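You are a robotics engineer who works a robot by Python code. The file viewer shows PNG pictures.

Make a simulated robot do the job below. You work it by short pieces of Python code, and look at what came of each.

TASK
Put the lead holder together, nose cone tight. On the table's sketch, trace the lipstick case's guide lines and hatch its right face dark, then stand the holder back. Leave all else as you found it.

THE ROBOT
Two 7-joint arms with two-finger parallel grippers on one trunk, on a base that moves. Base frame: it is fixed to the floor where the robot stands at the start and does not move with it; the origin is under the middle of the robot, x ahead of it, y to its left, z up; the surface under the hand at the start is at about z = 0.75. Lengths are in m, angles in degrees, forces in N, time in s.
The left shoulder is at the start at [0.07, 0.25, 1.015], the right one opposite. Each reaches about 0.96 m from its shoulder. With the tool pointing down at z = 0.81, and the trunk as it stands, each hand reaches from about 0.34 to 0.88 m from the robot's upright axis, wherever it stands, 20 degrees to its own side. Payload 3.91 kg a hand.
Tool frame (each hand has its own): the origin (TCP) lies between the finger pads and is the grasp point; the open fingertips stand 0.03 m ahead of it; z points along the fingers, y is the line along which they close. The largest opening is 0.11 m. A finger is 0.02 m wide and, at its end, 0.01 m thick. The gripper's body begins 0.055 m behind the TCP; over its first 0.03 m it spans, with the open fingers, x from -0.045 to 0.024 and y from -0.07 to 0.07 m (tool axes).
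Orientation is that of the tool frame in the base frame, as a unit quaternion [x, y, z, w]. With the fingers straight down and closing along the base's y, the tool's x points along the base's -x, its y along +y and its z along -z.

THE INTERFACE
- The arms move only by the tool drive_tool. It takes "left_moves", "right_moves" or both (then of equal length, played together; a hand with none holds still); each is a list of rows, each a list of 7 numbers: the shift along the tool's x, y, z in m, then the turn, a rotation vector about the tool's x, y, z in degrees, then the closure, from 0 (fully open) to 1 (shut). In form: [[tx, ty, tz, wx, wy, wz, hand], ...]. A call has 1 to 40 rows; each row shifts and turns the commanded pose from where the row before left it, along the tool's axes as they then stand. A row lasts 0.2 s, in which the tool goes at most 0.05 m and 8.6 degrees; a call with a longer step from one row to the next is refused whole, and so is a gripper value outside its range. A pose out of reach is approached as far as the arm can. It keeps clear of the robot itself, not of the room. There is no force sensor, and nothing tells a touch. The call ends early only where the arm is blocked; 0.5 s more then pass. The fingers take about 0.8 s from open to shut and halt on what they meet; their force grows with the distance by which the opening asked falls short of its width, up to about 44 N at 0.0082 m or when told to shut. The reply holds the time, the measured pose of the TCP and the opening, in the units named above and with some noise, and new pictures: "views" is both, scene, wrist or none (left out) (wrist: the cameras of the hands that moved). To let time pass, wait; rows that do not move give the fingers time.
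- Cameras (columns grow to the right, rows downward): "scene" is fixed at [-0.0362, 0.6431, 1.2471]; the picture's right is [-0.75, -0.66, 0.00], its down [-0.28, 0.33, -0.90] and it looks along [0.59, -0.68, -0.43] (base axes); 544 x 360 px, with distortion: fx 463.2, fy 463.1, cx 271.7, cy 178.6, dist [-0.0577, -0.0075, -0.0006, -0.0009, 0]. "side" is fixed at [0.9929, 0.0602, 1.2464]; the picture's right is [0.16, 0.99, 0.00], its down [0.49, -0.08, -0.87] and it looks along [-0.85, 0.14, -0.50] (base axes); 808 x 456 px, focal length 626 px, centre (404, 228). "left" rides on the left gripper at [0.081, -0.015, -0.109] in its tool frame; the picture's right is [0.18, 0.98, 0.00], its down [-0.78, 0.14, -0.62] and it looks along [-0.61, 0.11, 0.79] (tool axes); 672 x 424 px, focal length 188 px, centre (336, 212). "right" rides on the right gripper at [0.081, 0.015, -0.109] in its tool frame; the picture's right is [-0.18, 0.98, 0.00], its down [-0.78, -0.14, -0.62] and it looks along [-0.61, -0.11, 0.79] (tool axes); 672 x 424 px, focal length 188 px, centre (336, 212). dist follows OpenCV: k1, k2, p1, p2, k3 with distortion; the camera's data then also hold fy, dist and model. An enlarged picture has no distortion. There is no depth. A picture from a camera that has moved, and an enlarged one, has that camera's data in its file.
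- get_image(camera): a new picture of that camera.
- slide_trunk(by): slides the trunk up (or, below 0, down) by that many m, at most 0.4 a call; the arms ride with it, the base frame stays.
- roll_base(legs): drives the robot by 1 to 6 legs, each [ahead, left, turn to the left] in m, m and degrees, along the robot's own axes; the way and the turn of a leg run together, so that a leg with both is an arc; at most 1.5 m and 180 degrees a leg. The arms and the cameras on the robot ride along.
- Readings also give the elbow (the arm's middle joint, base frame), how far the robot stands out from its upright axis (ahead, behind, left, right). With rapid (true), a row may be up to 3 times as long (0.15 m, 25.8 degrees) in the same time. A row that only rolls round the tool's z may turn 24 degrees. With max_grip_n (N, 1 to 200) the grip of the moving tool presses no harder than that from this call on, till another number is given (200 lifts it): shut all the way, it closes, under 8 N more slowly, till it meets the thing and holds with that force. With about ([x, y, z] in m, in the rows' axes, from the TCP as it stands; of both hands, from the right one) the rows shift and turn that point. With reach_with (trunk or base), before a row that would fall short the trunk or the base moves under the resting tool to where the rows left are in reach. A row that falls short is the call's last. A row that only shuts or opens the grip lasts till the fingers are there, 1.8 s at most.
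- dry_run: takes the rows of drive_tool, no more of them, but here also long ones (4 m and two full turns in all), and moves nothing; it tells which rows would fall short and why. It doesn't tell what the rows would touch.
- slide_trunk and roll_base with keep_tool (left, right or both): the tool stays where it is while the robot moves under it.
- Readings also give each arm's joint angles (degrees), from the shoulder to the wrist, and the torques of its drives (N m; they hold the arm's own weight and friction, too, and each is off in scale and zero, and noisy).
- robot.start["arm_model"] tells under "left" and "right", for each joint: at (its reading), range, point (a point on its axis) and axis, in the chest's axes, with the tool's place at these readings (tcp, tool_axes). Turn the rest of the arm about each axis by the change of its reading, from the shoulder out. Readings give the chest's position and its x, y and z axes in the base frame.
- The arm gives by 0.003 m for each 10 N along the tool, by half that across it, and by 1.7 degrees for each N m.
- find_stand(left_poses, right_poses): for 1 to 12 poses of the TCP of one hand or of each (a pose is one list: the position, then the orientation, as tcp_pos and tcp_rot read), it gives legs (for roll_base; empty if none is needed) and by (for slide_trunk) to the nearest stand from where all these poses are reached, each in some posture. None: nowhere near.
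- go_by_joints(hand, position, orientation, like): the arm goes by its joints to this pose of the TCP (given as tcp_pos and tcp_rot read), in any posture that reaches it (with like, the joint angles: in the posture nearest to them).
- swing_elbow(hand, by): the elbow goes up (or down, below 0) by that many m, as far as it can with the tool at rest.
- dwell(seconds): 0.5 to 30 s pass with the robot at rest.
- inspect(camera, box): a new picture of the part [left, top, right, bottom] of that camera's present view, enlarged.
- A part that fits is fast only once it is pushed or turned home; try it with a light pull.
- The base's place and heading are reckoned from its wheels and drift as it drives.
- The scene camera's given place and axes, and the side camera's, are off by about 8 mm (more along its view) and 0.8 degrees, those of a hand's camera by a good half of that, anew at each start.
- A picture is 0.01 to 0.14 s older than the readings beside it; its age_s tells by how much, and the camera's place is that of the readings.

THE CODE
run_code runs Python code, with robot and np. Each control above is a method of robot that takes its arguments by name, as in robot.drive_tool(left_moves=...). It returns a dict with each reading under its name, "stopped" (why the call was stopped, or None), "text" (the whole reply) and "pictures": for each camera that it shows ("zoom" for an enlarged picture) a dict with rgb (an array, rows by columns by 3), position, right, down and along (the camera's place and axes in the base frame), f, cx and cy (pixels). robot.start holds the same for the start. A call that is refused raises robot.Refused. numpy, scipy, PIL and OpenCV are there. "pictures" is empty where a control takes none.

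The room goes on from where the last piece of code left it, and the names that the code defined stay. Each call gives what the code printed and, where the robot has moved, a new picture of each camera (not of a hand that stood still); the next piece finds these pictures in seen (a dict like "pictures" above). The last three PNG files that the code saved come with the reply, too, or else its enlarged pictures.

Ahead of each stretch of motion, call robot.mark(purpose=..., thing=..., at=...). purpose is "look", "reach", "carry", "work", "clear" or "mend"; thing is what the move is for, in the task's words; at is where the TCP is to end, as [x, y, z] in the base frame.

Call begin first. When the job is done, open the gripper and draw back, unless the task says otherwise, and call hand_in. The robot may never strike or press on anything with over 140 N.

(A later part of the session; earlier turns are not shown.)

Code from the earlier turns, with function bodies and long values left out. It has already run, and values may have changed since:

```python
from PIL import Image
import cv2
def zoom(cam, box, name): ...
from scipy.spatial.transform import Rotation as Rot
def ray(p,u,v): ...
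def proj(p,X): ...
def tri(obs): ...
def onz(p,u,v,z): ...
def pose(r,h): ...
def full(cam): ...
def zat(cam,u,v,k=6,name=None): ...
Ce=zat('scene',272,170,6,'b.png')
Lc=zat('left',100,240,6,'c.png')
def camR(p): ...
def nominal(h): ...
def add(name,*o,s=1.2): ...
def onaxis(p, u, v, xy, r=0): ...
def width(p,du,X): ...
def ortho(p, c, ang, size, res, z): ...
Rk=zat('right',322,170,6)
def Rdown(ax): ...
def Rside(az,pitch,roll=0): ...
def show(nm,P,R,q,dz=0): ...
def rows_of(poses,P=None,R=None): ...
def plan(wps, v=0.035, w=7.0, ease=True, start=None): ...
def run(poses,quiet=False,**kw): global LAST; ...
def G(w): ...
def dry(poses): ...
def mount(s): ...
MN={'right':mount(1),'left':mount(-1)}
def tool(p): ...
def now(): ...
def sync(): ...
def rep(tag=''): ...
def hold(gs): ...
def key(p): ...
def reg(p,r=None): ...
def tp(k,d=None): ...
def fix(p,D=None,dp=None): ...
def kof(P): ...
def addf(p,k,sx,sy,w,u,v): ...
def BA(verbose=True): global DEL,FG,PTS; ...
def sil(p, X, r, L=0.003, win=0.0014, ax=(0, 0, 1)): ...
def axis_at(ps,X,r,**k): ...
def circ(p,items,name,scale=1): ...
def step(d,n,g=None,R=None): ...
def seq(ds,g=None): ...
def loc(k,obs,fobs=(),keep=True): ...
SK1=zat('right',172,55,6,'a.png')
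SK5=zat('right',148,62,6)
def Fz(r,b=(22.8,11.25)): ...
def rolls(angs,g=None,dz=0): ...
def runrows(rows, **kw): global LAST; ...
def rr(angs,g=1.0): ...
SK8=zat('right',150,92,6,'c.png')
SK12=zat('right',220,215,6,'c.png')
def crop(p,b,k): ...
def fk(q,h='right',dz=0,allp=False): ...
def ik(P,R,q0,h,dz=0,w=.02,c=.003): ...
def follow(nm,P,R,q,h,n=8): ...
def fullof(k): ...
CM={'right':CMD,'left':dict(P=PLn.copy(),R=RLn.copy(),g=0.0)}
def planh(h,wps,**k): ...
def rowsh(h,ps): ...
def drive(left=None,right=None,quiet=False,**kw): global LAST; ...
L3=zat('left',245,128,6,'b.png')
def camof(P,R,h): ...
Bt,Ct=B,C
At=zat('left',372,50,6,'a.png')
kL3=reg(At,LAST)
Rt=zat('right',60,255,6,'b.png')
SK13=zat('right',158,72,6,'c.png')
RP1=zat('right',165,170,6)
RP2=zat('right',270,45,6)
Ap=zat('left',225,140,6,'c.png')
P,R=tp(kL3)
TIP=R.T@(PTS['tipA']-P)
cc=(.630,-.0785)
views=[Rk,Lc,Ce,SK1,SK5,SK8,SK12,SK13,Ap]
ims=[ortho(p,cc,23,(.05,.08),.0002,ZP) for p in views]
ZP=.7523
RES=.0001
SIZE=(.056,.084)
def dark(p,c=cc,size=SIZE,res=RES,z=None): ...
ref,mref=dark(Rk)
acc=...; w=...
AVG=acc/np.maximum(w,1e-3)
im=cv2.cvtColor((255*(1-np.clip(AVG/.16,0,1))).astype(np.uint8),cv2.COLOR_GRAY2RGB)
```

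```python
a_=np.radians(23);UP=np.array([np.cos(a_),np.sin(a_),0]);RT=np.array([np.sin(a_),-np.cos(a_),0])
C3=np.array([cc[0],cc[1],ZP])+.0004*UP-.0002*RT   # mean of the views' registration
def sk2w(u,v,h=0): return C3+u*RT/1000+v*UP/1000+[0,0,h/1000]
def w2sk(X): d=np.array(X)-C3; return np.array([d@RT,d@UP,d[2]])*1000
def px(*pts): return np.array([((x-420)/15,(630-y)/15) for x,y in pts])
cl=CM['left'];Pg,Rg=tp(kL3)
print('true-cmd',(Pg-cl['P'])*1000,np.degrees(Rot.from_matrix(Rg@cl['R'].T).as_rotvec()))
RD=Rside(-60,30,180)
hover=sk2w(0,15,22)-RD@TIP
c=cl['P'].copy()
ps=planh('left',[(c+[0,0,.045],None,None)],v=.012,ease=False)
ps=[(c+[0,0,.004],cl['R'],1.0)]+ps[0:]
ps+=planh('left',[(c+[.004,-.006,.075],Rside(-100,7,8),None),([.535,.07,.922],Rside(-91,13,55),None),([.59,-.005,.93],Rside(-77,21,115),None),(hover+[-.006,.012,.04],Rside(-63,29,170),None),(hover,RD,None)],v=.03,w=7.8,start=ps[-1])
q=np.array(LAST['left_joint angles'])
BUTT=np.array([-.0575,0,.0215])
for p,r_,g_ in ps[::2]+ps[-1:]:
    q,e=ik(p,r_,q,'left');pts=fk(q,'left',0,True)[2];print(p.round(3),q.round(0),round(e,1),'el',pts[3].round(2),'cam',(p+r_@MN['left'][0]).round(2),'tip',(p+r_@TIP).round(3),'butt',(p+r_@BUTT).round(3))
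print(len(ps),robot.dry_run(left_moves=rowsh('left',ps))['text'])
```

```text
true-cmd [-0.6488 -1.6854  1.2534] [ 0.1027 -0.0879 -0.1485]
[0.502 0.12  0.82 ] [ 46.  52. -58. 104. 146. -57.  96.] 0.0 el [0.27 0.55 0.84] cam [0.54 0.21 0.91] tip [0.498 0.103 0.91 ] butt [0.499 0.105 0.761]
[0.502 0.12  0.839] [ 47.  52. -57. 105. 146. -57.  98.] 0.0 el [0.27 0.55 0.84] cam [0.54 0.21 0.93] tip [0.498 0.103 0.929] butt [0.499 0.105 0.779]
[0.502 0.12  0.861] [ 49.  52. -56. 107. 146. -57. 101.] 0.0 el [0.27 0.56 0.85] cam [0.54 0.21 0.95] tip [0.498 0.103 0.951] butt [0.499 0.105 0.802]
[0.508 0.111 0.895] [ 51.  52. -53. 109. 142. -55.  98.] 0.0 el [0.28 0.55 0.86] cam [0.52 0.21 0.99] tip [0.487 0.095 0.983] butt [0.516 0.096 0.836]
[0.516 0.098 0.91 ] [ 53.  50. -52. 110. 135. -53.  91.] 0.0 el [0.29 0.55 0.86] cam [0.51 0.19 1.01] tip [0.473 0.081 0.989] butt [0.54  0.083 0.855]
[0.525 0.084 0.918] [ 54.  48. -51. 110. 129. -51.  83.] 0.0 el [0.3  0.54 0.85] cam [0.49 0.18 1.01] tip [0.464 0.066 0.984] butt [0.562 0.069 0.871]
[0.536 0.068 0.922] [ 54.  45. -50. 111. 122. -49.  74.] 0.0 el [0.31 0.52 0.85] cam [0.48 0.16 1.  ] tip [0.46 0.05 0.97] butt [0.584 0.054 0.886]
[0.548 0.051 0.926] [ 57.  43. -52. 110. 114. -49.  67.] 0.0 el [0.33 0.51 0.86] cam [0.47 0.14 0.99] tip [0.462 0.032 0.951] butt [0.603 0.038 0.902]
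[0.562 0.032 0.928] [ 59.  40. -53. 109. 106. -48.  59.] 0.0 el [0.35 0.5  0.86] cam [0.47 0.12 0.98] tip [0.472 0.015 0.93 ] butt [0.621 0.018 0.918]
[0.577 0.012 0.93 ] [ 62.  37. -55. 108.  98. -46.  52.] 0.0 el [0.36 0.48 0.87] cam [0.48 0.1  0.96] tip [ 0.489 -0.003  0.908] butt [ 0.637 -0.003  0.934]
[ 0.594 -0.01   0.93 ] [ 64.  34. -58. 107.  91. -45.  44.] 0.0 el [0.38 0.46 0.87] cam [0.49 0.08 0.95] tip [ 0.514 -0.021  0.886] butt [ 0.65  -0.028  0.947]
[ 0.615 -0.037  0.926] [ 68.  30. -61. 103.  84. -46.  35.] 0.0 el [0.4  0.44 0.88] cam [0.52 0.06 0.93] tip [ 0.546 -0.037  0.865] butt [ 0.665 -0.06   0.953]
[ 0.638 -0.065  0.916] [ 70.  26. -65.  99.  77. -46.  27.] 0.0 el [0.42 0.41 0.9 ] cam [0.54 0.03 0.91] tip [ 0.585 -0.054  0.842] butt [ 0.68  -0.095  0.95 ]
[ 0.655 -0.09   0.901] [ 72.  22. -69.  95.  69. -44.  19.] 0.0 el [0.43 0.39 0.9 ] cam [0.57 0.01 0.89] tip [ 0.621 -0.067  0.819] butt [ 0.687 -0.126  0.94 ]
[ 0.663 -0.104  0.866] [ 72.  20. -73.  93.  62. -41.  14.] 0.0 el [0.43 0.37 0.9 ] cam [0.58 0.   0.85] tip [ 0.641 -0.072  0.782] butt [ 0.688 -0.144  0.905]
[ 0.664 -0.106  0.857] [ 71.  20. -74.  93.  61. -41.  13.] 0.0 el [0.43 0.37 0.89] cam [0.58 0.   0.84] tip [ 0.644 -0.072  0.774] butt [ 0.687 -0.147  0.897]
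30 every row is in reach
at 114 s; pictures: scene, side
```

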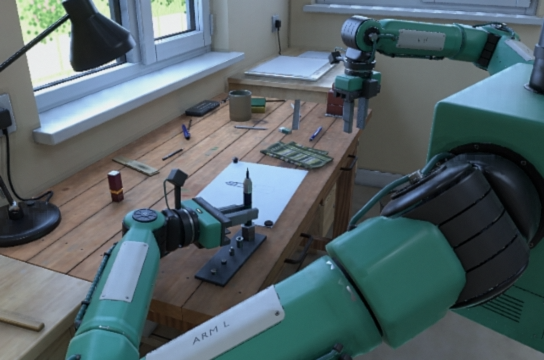

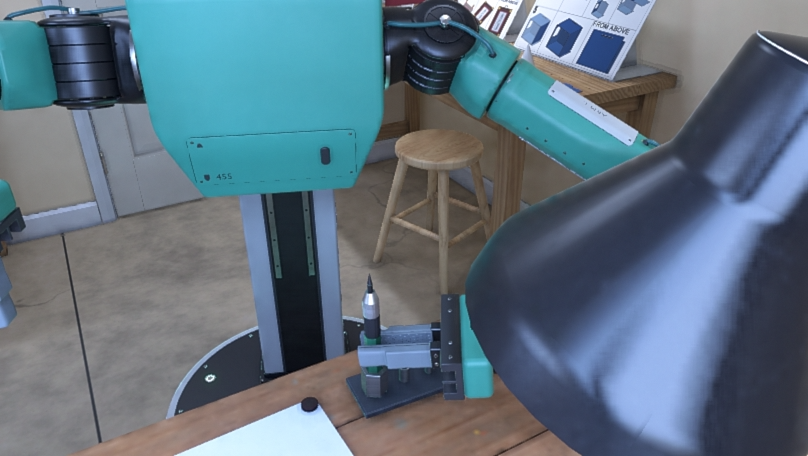

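```python
robot.mark(purpose='carry',thing='lead holder',at=list(hover))
drive(left=rowsh('left',ps[:5]))
B=zat('side',400,365,5,'b.png'); At2=zat('left',372,50,6,'a.png')
```

```text
left t 115.7 stopped None P [0.5011 0.1187 0.8618] err mm [-0.7 -1.2  0.6] rot err [-0.19 -0.1  -0.2 ] w 0.0138
   q [49.6, 53.1, -57.3, 107.7, 146.6, -56.1, 100.4] tq [18.33, 7.92, 9.15, 4.07, 0.98, 0.2, 0.04] elbow [0.2694, 0.5599, 0.8588]
at 116 s; pictures: scene, left, side, b.png, a.png
```

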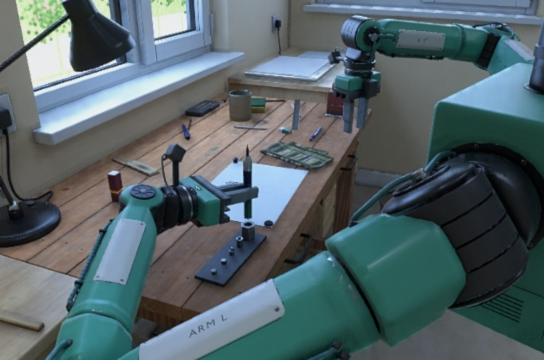

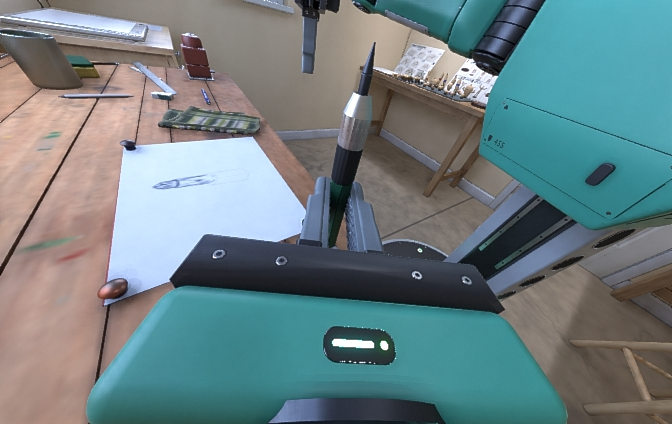

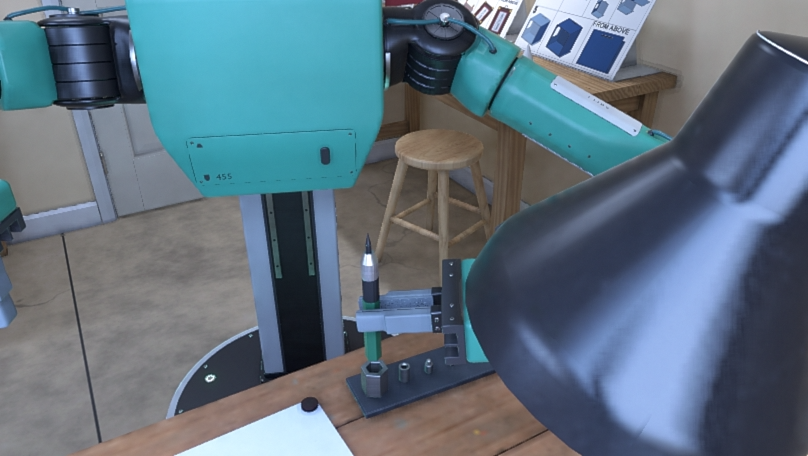

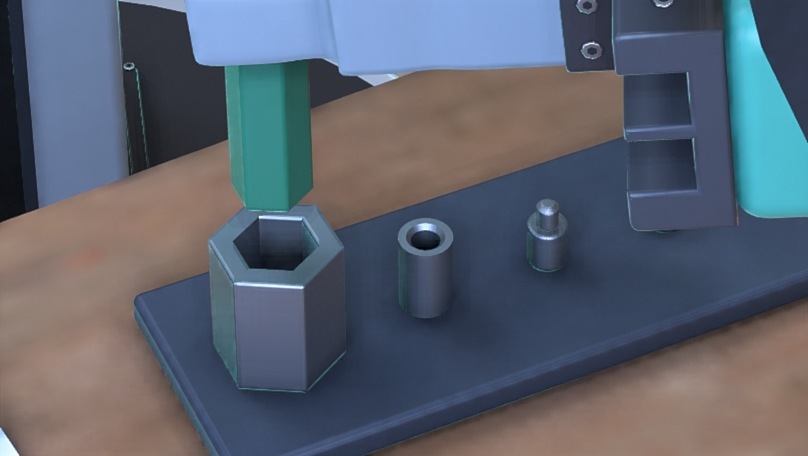

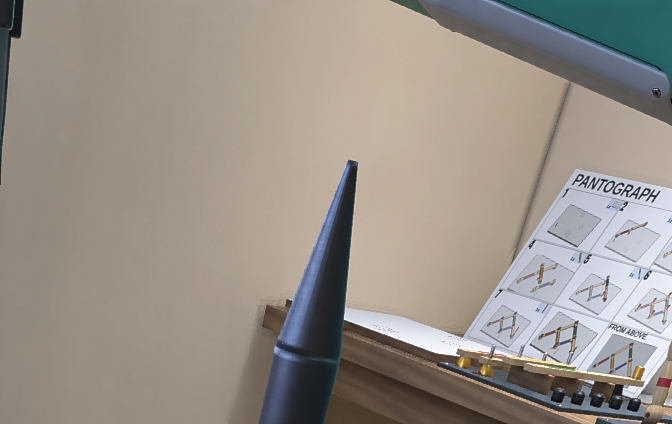

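```python
Bsock=B;LIFT=dict(CM['left'])
drive(left=rowsh('left',ps[5:]))
At3=zat('left',372,50,6,'a.png'); Rv=zat('right',158,85,6,'b.png'); Cv=zat('scene',245,180,6,'c.png')
```

```text
left t 121.9 stopped None P [ 0.6619 -0.1071  0.8583] err mm [-1.7 -1.1  0.8] rot err [ 0.27 -0.16 -0.07] w 0.0138
   q [72.4, 20.8, -75.2, 94.4, 60.0, -40.4, 15.5] tq [25.81, 0.53, 10.54, 3.54, -0.28, 0.91, 0.11] elbow [0.4331, 0.3742, 0.8996]
at 122 s; pictures: scene, left, side, a.png, b.png, c.png
```

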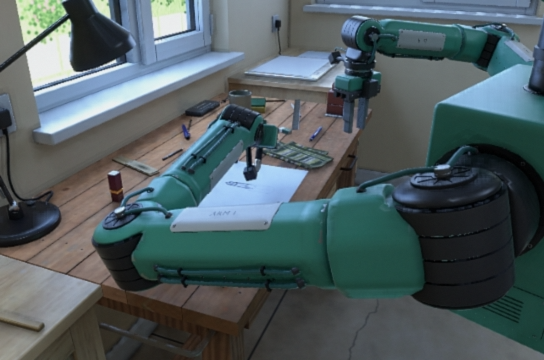

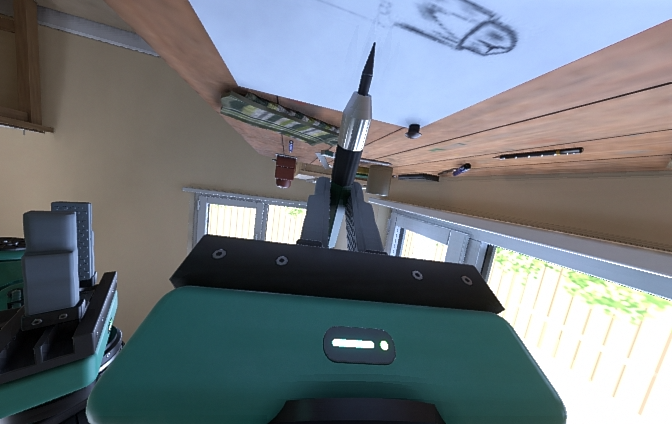

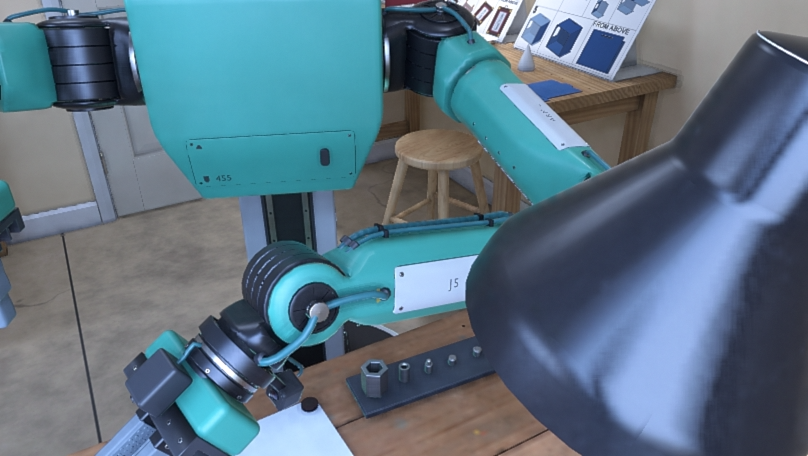

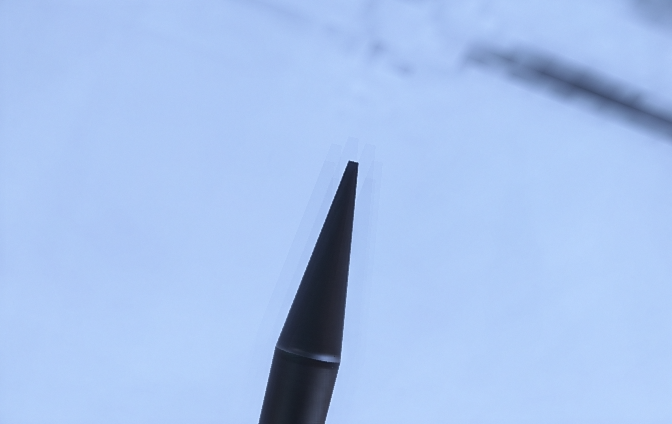

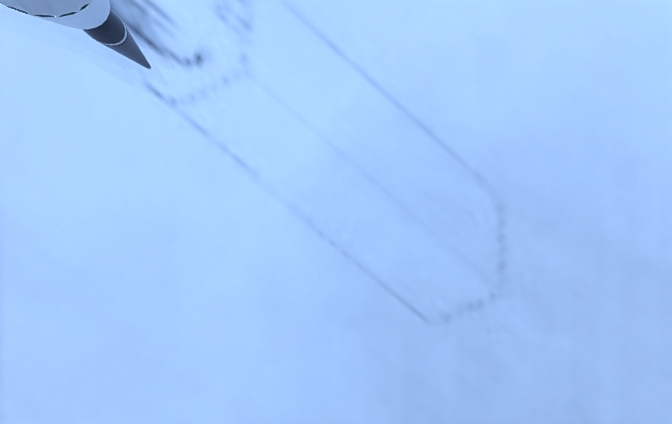

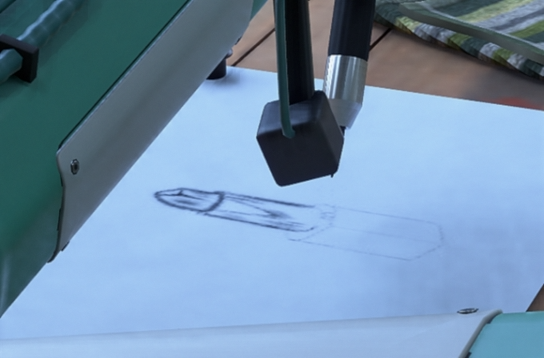

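```python
cc3=np.array([cc[0],cc[1],ZP]); BIG=(.07,.17); cb=cc3+.04*UP; RB=.0002
def dark2(p,c,size,res):
    o=ortho(p,c,23,size,res,ZP).astype(np.float32); g=o[...,:2].mean(-1); m=(g>8).astype(np.uint8); n=int(.0015/res)|1; m=cv2.erode(m,np.ones((n,n),np.uint8))
    n=int(.008/res)|1;k=cv2.getStructuringElement(cv2.MORPH_ELLIPSE,(n,n)); bg=cv2.GaussianBlur(cv2.morphologyEx(cv2.GaussianBlur(g,(0,0),.0003/res),cv2.MORPH_CLOSE,k),(0,0),.0008/res)
    return np.where(m>0,1-g/np.maximum(bg,1),0).astype(np.float32),m,g
REF,MREF,_=dark2(Rk,cb,BIG,RB)
Ug,Vg=np.meshgrid((np.arange(REF.shape[1])-REF.shape[1]/2)*RB*1000,(REF.shape[0]/2-np.arange(REF.shape[0]))*RB*1000+40)
def shift(p,vmin=-40,dbg=None):
    d,m,g=dark2(p,cb,BIG,RB)
    bad=cv2.morphologyEx((g<.5*np.percentile(g[m>0],80)).astype(np.uint8),cv2.MORPH_OPEN,np.ones((9,9),np.uint8)); bad=cv2.dilate(bad,np.ones((41,41),np.uint8))
    m=((m>0)&(bad==0)&(Vg>vmin)).astype(np.uint8)
    Wm=np.eye(2,3,dtype=np.float32)
    for sg in (6,2):
        c,Wm=cv2.findTransformECC(cv2.GaussianBlur(REF,(0,0),sg),cv2.GaussianBlur(d,(0,0),sg),Wm,cv2.MOTION_TRANSLATION,(3,100,1e-5),m,1)
    if dbg:
        dd=cv2.warpAffine(d*m,Wm,REF.shape[::-1],flags=cv2.INTER_LINEAR|cv2.WARP_INVERSE_MAP)
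        Image.fromarray((255*(1-np.clip(np.stack([REF,dd,dd],-1)/.3,0,1))).astype(np.uint8)).save(dbg)
    return np.array([Wm[0,2],-Wm[1,2]])*RB*1000,c
def insk(p,s):
    q=fix(p);q['position']=q['position']-(s[0]*RT+s[1]*UP)/1000;return q
def toc(X): d=np.array(X)-cc3; return np.array([d@RT,d@UP,d[2]])*1000
reg(At3,LAST);reg(Rv,LAST)
Lw=zat('left',410,70,3); Rw=zat('right',135,70,3)
sL,c1=shift(Lw,dbg='a.png'); sR,c2=shift(Rw,dbg='b.png'); print(sL,c1,sR,c2)
X,e=tri([(insk(At3,sL),353,161),(insk(Rv,sR),149.5,68)]);print('tip in sketch mm',toc(X),e)
P,R=tp(key(At3));print('by pose',toc(P+R@TIP),'cmd',toc(CM['left']['P']+CM['left']['R']@TIP))
```

```text
[0.2727 0.6778] 0.9962152220353808 [-0.3515  0.6422] 0.9239766805605331
tip in sketch mm [ 0.7149 14.4414 21.5577] [0.0001, 0.0001]
by pose [ 0.4623 15.0193 21.9164] cmd [-0.2 15.4 22. ]
at 122 s; pictures: a.png, b.png
```

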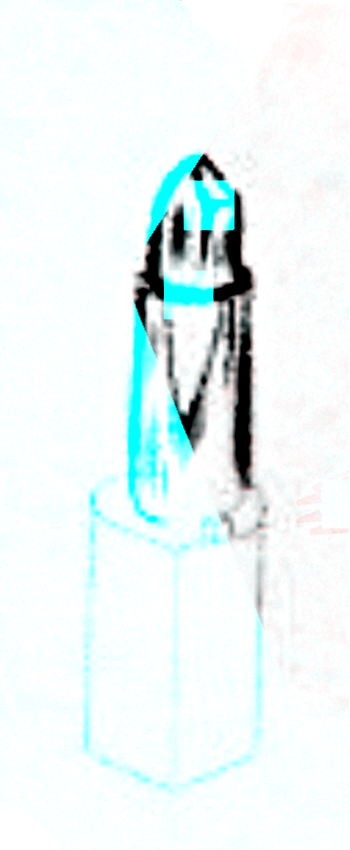

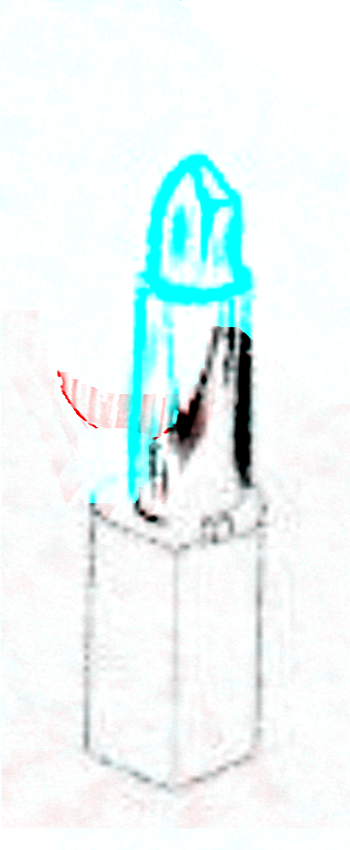

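```python
def cs2w(u,v,h): return cc3+(u*RT+v*UP)/1000+[0,0,h/1000]
OFF=np.array([.9,-1.0,-.4])   # true minus commanded, sketch mm
def tiprows(pts,off=None):
    off=OFF if off is None else off
    return rowsh('left',[(cs2w(*(np.array(p)-off))-CM['left']['R']@TIP,CM['left']['R'],1.0) for p in pts])
def cmdtip(): return toc(CM['left']['P']+CM['left']['R']@TIP)
def jac(q):
    P,R=fk(q,'left');X=P+R@TIP;J=[]
    for i in range(7):
        q2=np.array(q,float);q2[i]+=.01;p,r=fk(q2,'left');J.append((p+r@TIP-X)/np.radians(.01))
    return np.array(J)
TV=px((422,405))[0]
robot.mark(purpose='work',thing="lipstick case's guide lines",at=list(cs2w(*TV,0)-RD@TIP))
drive(left=tiprows([(*TV,h) for h in (17,11,6.5,4,3)]))
print(jac(LAST['left_joint angles']).round(3))
At3=zat('left',372,50,6,'a.png'); Rv=zat('right',158,72,6,'b.png')
```

```text
left t 123.3 stopped None P [ 0.6632 -0.1058  0.839 ] err mm [-0.7 -0.6  0.1] rot err [ 0.27 -0.16 -0.07] w 0.0138
   q [70.8, 20.8, -75.6, 94.0, 58.8, -39.2, 15.1] tq [25.62, -0.25, 10.37, 3.54, -0.21, 0.87, 0.12] elbow [0.4291, 0.3735, 0.8894]
[[ 0.251 -0.     0.571]
 [ 0.304  0.622 -0.106]
 [ 0.188 -0.046  0.487]
 [-0.391 -0.229  0.154]
 [-0.181 -0.07  -0.022]
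 [ 0.04  -0.175  0.121]
 [-0.079 -0.046 -0.001]]
at 123 s; pictures: scene, left, side, a.png, b.png
```

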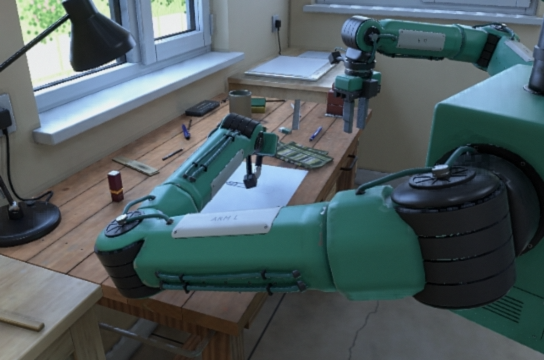

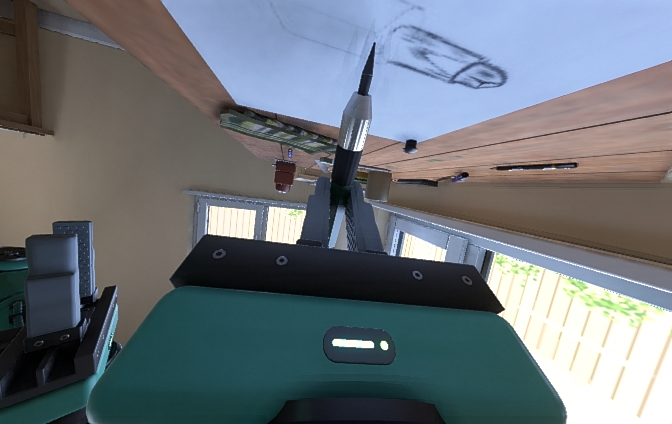

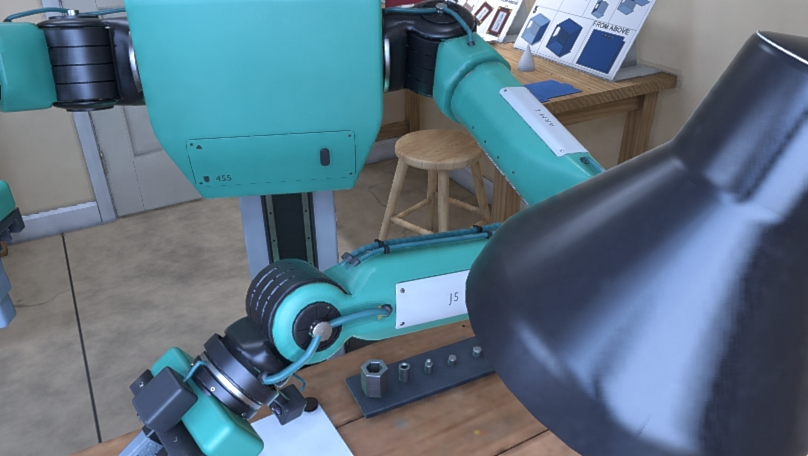

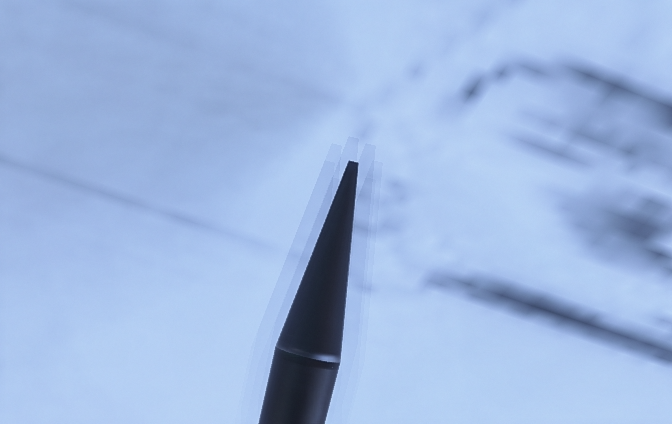

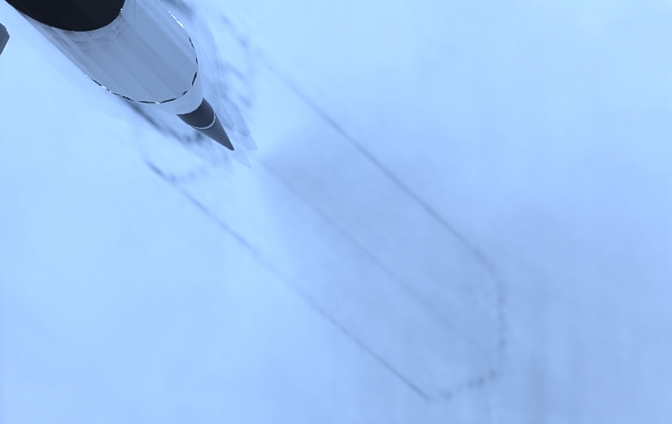

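```python
sR0,_=shift(SK13);print(sR0)
def rview():
    p=zat('right',158,72,6); return dict(SK13,rgb=p['rgb'])
def ltip(p):
    g=p['rgb'].astype(float)[...,:2].mean(-1); 
    # edges of the lead at two rows, and its shoulder
    out=[]
    for v in (250,400):
        row=g[v-2:v+3].mean(0); th=(row.min()+np.percentile(row,60))/2; i=np.argmin(cv2.blur(row[None],(15,1))[0]); a=i;b=i
        while row[a]<th: a-=1
        while row[b]<th: b+=1
        out.append((a+(row[a]-th)/(row[a]-row[a+1]),b-(row[b]-th)/(row[b]-row[b-1])))
    return np.round(out,1).ravel()
def lmeas(vmin=24,uv=(353,161),dbg=None):
    Lw=zat('left',430,70,3); reg(Lw,LAST); At=zat('left',372,50,6)
    s,c=shift(Lw,vmin,dbg); return At,insk(At,s),s,c
At,qL_,s,c=lmeas(dbg='a.png');print(s,c,ltip(At))
X,e=tri([(qL_,353,161),(insk(SK13,sR0),233,149.5)]);print('tip',toc(X),e,'cmd',cmdtip(),'off',toc(X)-cmdtip())
TQ0=np.array(LAST['left_joint torques'])
```

```text
[-0.4203  0.6963]
[0.168  1.3403] 0.9958297304413798 [313.  350.  263.5 329.7]
tip [-0.1431 14.3452  3.8483] [0.0, 0.0] cmd [-0.7667 16.      3.4   ] off [ 0.6236 -1.6548  0.4483]
at 123 s; pictures: a.png
```

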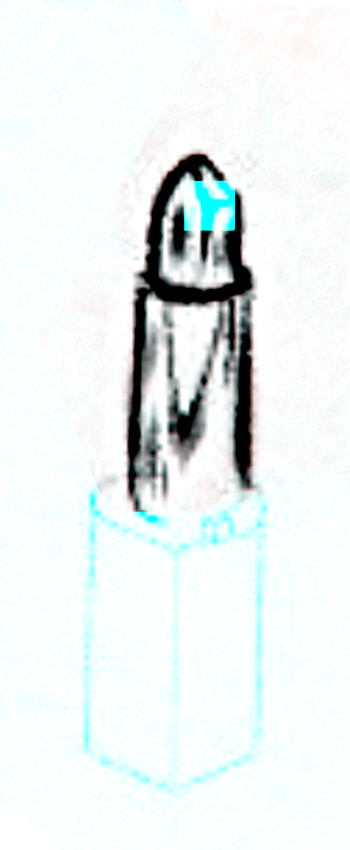

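```python
def force(r=None,tq0=None):
    r=r or LAST; J=jac(r['left_joint angles']); d=np.array(r['left_joint torques'])-(TQ0 if tq0 is None else tq0)
    w=1/np.array([.5,.8,.3,.4,.06,.06,.04]); A=np.vstack([-J*w[:,None],np.diag([.3,.3,.01])]); F=np.linalg.lstsq(A,np.r_[d*w,0,0,0],rcond=None)[0]
    return np.array([F@RT,F@UP,F[2]]).round(1)
def nudge(*ds):
    p=cmdtip();out=[]
    for d in ds: p=p+np.array(d);out.append(p.copy())
    return tiprows(out,np.zeros(3))
drive(left=nudge((.25,.6,-1.3),(0,0,-.9)));print(force(),cmdtip())
drive(left=nudge((0,0,-.9),(0,0,-.7)));print(force(),cmdtip())
for i in range(3):
    if force()[2]>2: break
    drive(left=nudge((0,0,-.6)));print(force(),cmdtip())
At,qL_,s,c=lmeas();print(s,c,ltip(At),toc(onz(qL_,353,161,ZP+.0002)))
Image.fromarray(At['rgb']).save('a.png');Rv=rview();Image.fromarray(Rv['rgb']).save('b.png')
```

```text
left t 123.8 stopped None P [ 0.6645 -0.1058  0.836 ] err mm [-0.1 -0.6 -0.7] rot err [ 0.24 -0.2  -0.12] w 0.0138
   q [70.6, 20.9, -75.7, 93.8, 58.9, -39.0, 14.8] tq [26.18, 0.54, 10.11, 3.9, -0.06, 0.94, 0.03] elbow [0.4316, 0.374, 0.8898]
[-0.   0.2 -0.2] [-0.5167 16.6     1.2   ]
left t 124.3 stopped None P [ 0.6631 -0.1063  0.835 ] err mm [-1.5 -1.1 -0.1] rot err [ 0.26 -0.26  0.09] w 0.0138
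   q [70.5, 20.8, -75.7, 93.7, 58.7, -39.0, 14.9] tq [26.13, -0.1, 10.5, 3.28, -0.25, 0.86, 0.13] elbow [0.4321, 0.3724, 0.8883]
[ 0.3 -0.1 -0.4] [-0.5167 16.6    -0.4   ]
left t 124.7 stopped None P [ 0.6629 -0.1058  0.8348] err mm [-1.7 -0.6  0.3] rot err [ 0.04 -0.32  0.11] w 0.0138
   q [70.4, 20.9, -75.7, 93.8, 58.6, -38.9, 14.9] tq [24.6, 0.72, 9.29, 3.17, -0.1, 0.56, 0.0] elbow [0.432, 0.371, 0.8862]
[ 0.5 -0.2  2. ] [-0.5167 16.6    -1.    ]
left t 125.0 stopped None P [ 0.6629 -0.1059  0.8345] err mm [-1.7 -0.7  0.6] rot err [ 0.04 -0.32  0.11] w 0.0138
   q [70.4, 20.9, -75.7, 93.8, 58.6, -38.9, 14.9] tq [24.83, 0.34, 8.84, 3.08, 0.04, 0.32, 0.07] elbow [0.432, 0.371, 0.8862]
[1.8 0.5 2.1] [-0.5167 16.6    -1.6   ]
[-0.8393 -0.3427] 0.9810026258538409 [316.2 353.1 265.8 332.5] [-0.8647 15.0463  0.2   ]
at 125 s; pictures: scene, left, side, a.png, b.png
```

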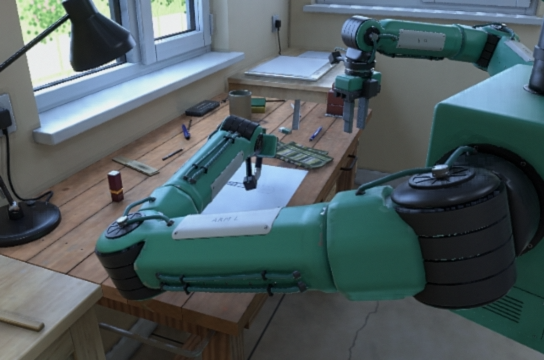

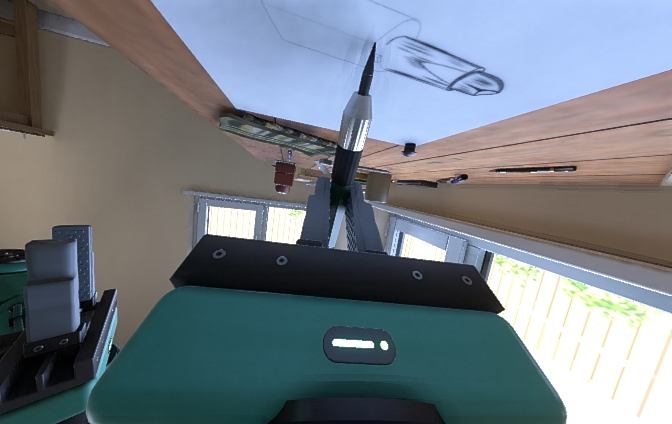

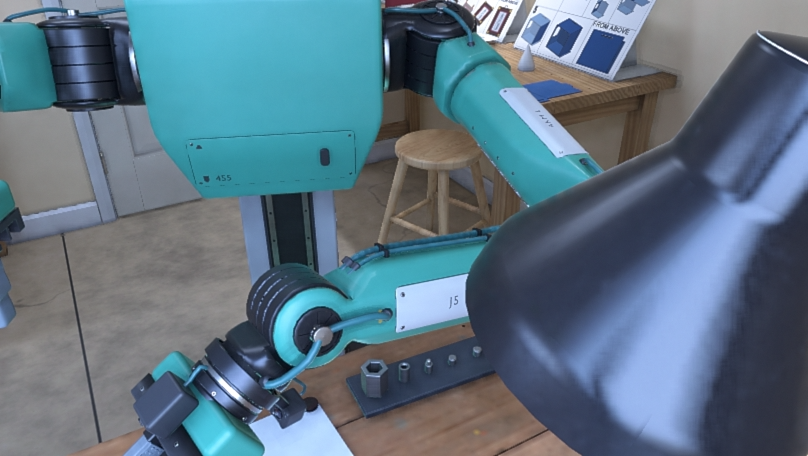

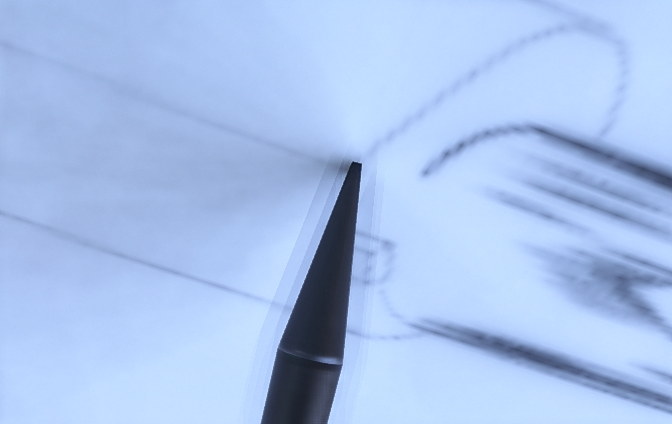

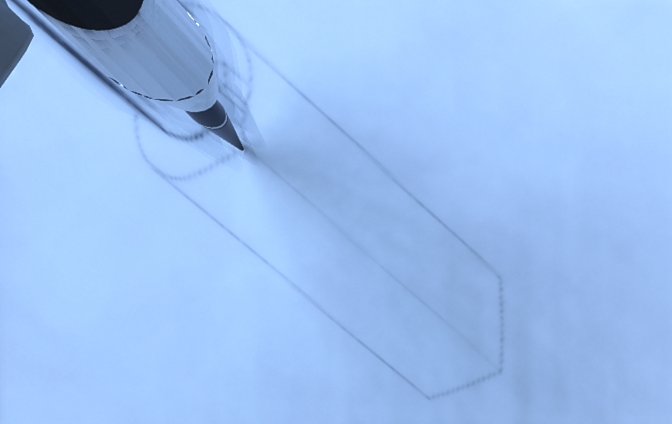

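```python
N1=zat('left',330,50,3); N2=zat('left',400,50,4); N3=zat('left',320,35,5); NR=Rv
def orth_s(p,s,size=SIZE,res=RES,c=None):
    c=cc3 if c is None else c
    return dark2(p,c+(s[0]*RT+s[1]*UP)/1000,size,res)
dR,mR,_=orth_s(NR,sR0); dL,mL,_=orth_s(N1,s); dL2,mL2,_=orth_s(N2,s)
f=lambda d:(255*(1-np.clip(d/.25,0,1))).astype(np.uint8)
Image.fromarray(np.hstack([f(dR),f(dL)])).resize((1680,1260),Image.BICUBIC).save('a.png')
Image.fromarray(N2['rgb']).save('b.png')
```

```text
at 125 s; pictures: a.png, b.png
```

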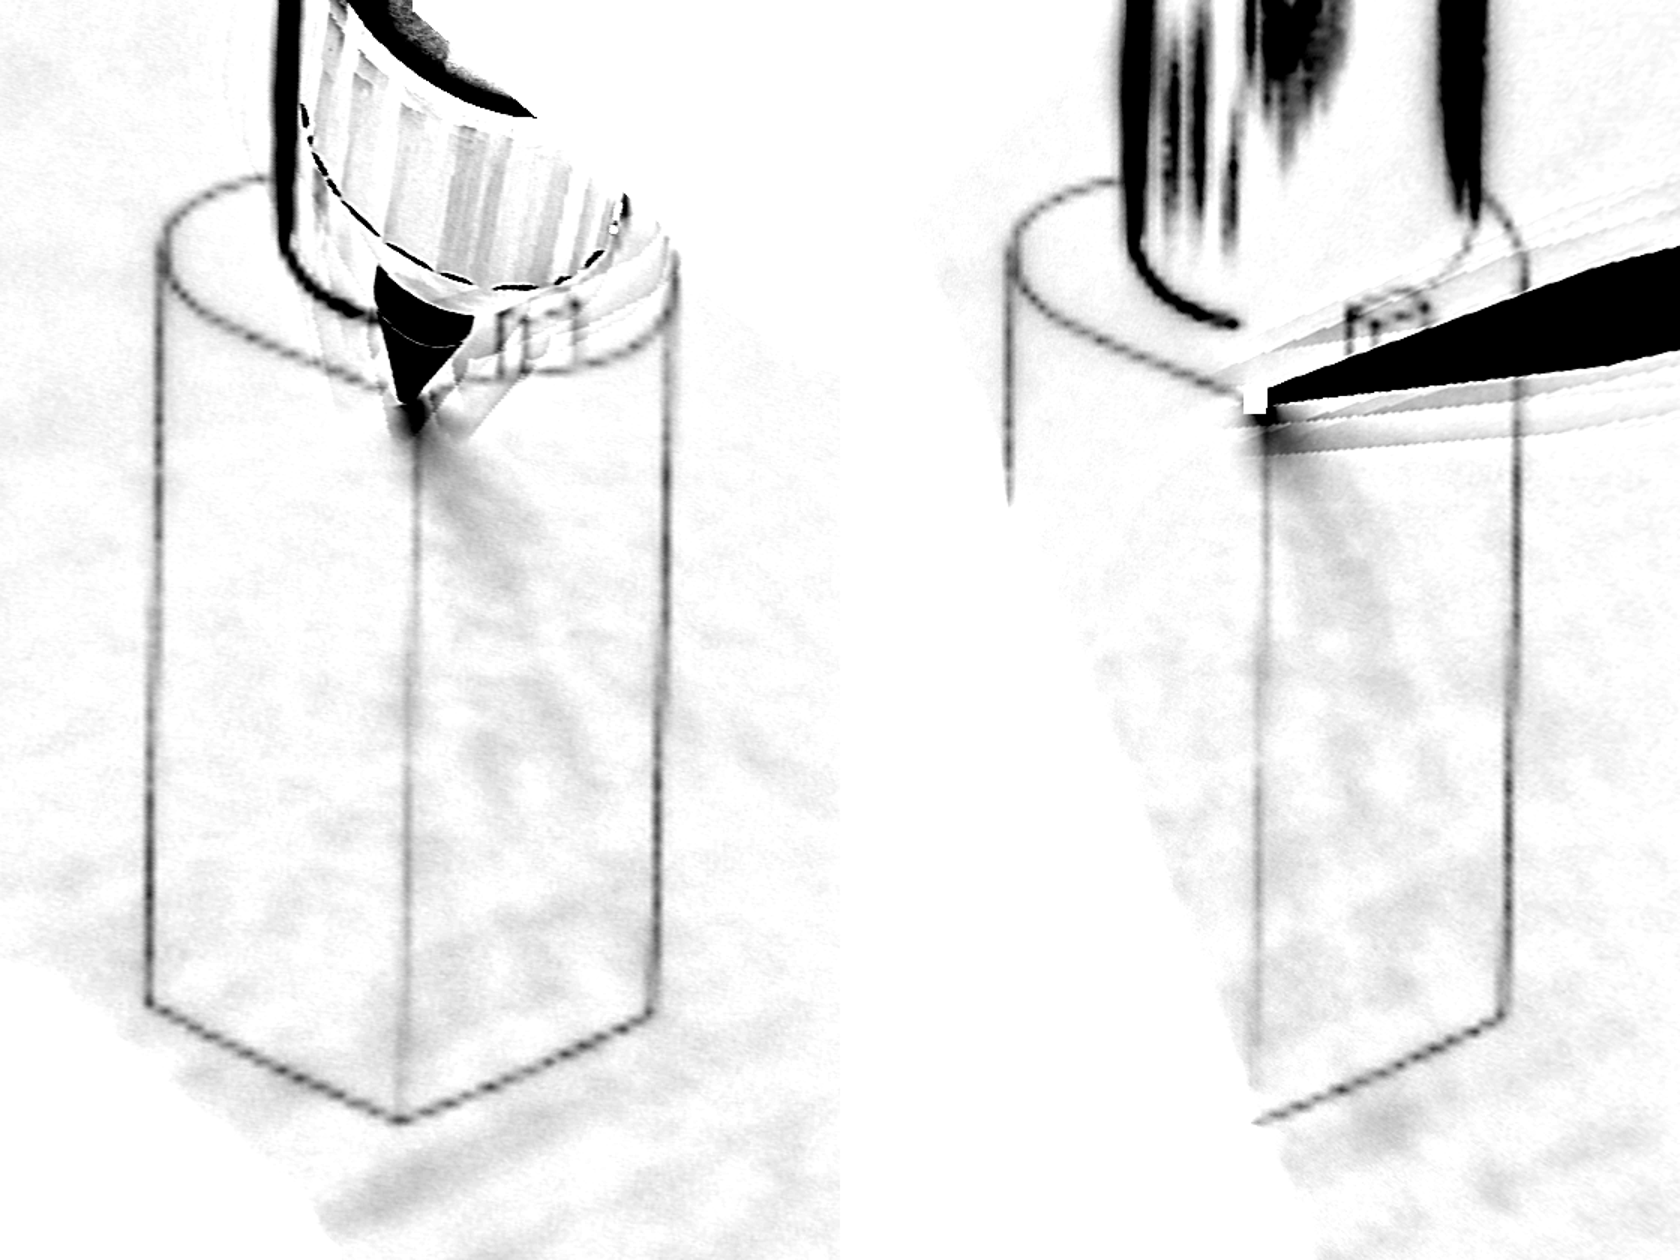

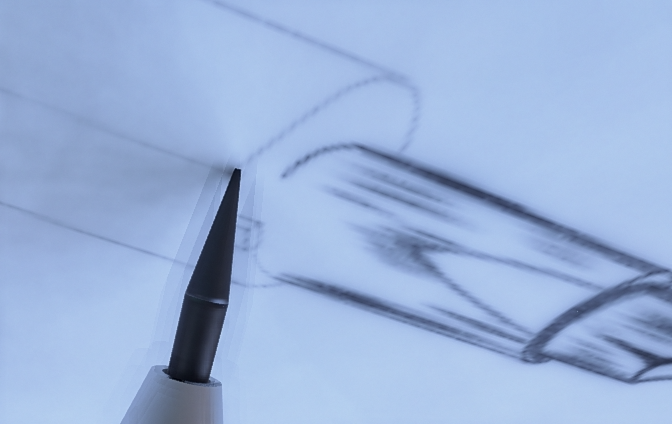

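```python
GL=dict(
 centre=px((419,402),(401,1121)),
 botL=px((401,1121),(149,1002)),
 left=px((149,1002),(163,255)),
 tailL=px((163,255),(168,228),(185,207),(215,189),(245,180),(268,178)),
 topL=px((164,258),(172,282),(195,308),(230,331),(300,358),(370,384),(419,402)),
 topR=px((419,402),(480,381),(520,372),(570,370),(610,362),(640,347),(665,318),(676,280)),
 tailR=px((676,275),(671,237),(655,210),(637,193)),
 right=px((676,275),(668,420),(661,700),(653,1015)),
 botR=px((653,1015),(401,1121)))
def along(poly,step,ends=True):
    poly=np.array(poly,float);s=np.r_[0,np.cumsum(np.linalg.norm(np.diff(poly,axis=0),axis=1))];n=max(1,int(np.ceil(s[-1]/step)))
    w=np.r_[.5,np.ones(n-1),.6,.25] if ends and n>2 else np.ones(n)
    t=np.cumsum(w)/w.sum()*s[-1]
    return np.stack([np.interp(t,s,poly[:,i]) for i in range(poly.shape[1])],1)
def showsk(name='a.png',lines=True,gain=.9):
    Rv=rview(); o=ortho(Rv,cc3+(sR0[0]*RT+sR0[1]*UP)/1000,23,SIZE,RES,ZP); im=o.copy()
    im2=o.copy()
    for k,l in GL.items():
        for u,v in along(l,1.5,False): cv2.circle(im2,(int(round(280+u*10)),int(round(420-v*10))),1,(255,0,0),-1)
    Image.fromarray(np.hstack([im,im2])).save(name); return Rv,o
OFF=np.array([-.2,-1.4,0]);HD=-1.8
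pts=[(*p,HD) for p in np.vstack([GL['centre'][:1],along(GL['centre'],5)])]
drive(left=tiprows(pts));print(force(),cmdtip())
Rv,o=showsk();At=zat('left',372,50,6);print(ltip(At));Lv=zat('left',420,60,4,'b.png')
```

```text
left t 128.1 stopped None P [ 0.6215 -0.124   0.8362] err mm [ 1.2 -0.6  2.5] rot err [ 0.17 -0.21  0.04] w 0.0138
   q [68.5, 20.2, -75.6, 100.4, 50.1, -42.7, 23.6] tq [24.02, -0.12, 9.93, 3.94, -0.32, 0.74, 0.16] elbow [0.4277, 0.3709, 0.8752]
[-0.4 -0.3  1.5] [ -1.0667 -31.3333  -1.8   ]
[316.3 353.2 265.9 332.5]
at 128 s; pictures: scene, left, side, a.png, b.png
```

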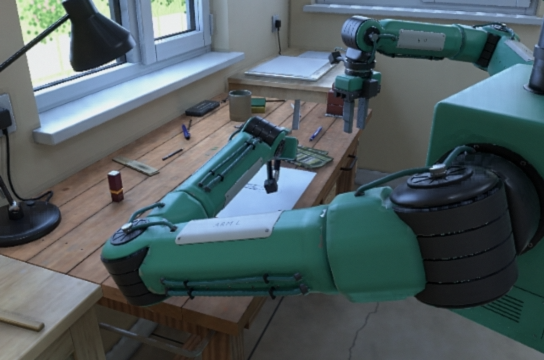

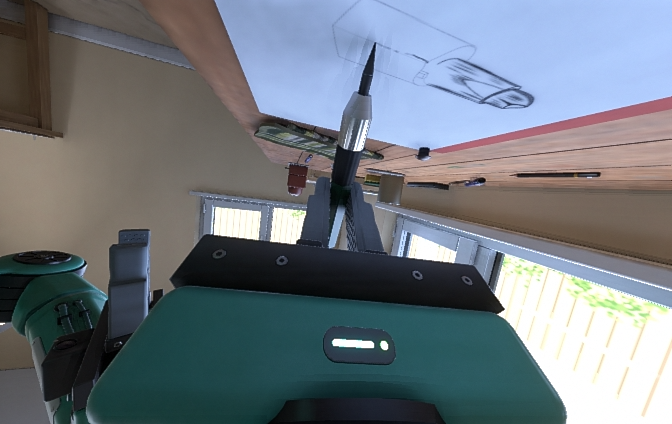

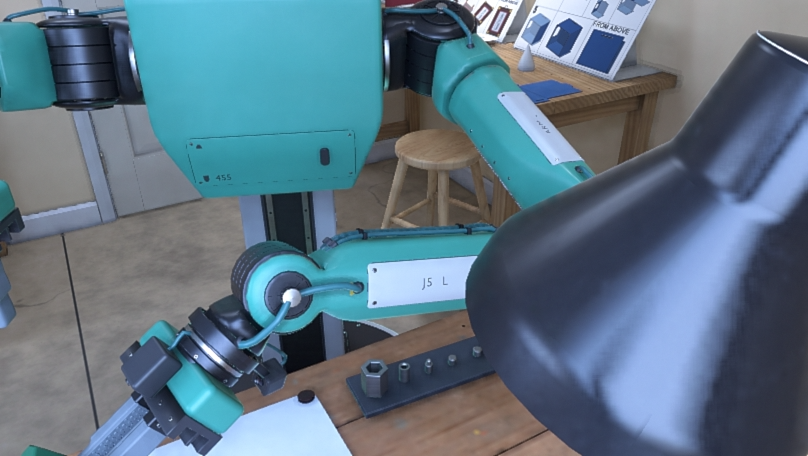

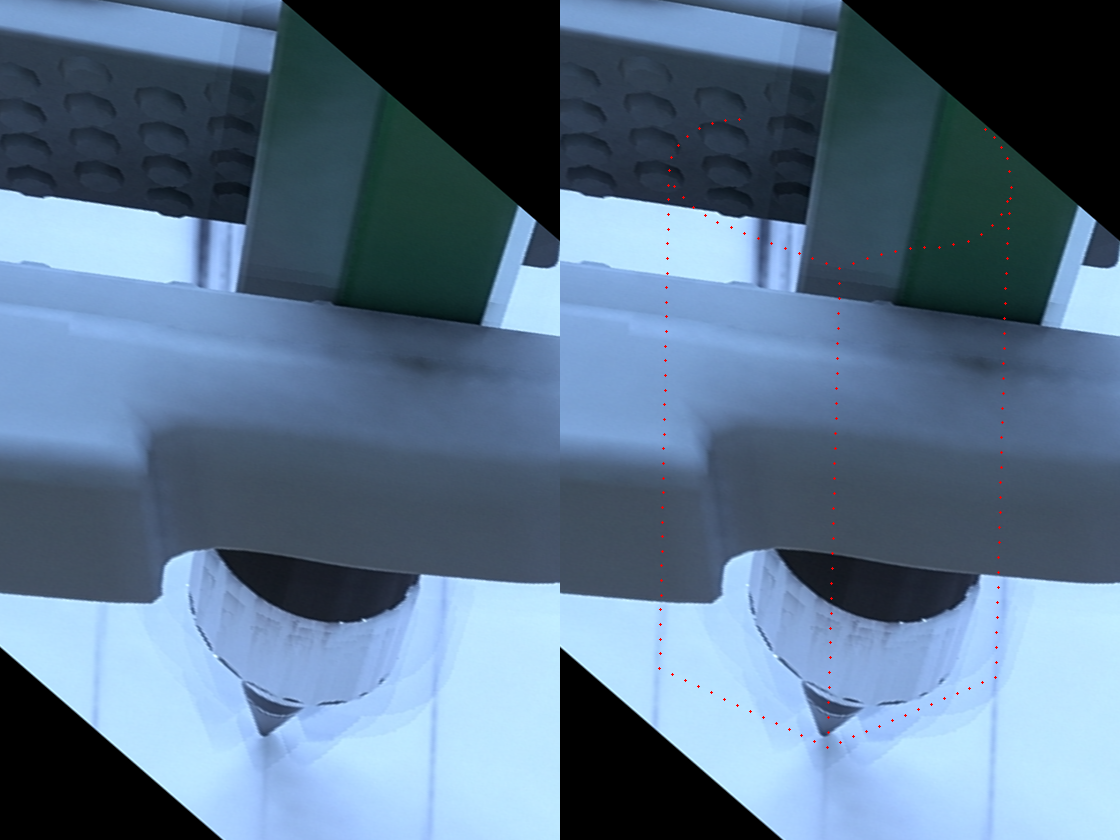

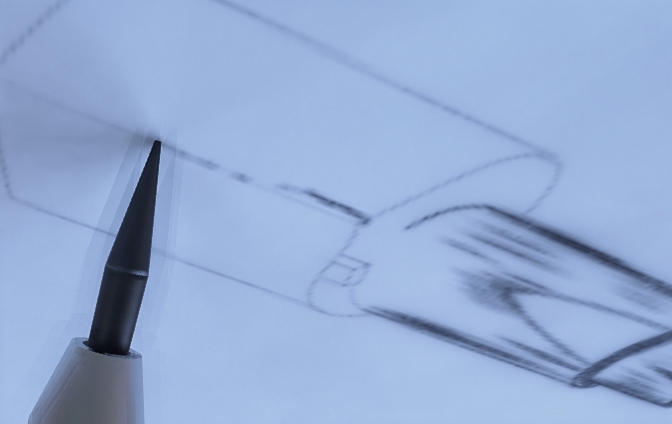

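```python
Fr=full('right');Image.fromarray(Fr['rgb']).resize((1344,848),Image.BICUBIC).save('a.png')
B=zat('side',290,410,4,'b.png'); A=zat('left',500,130,2,'c.png')
```

```text
at 128 s; pictures: a.png, b.png, c.png
```

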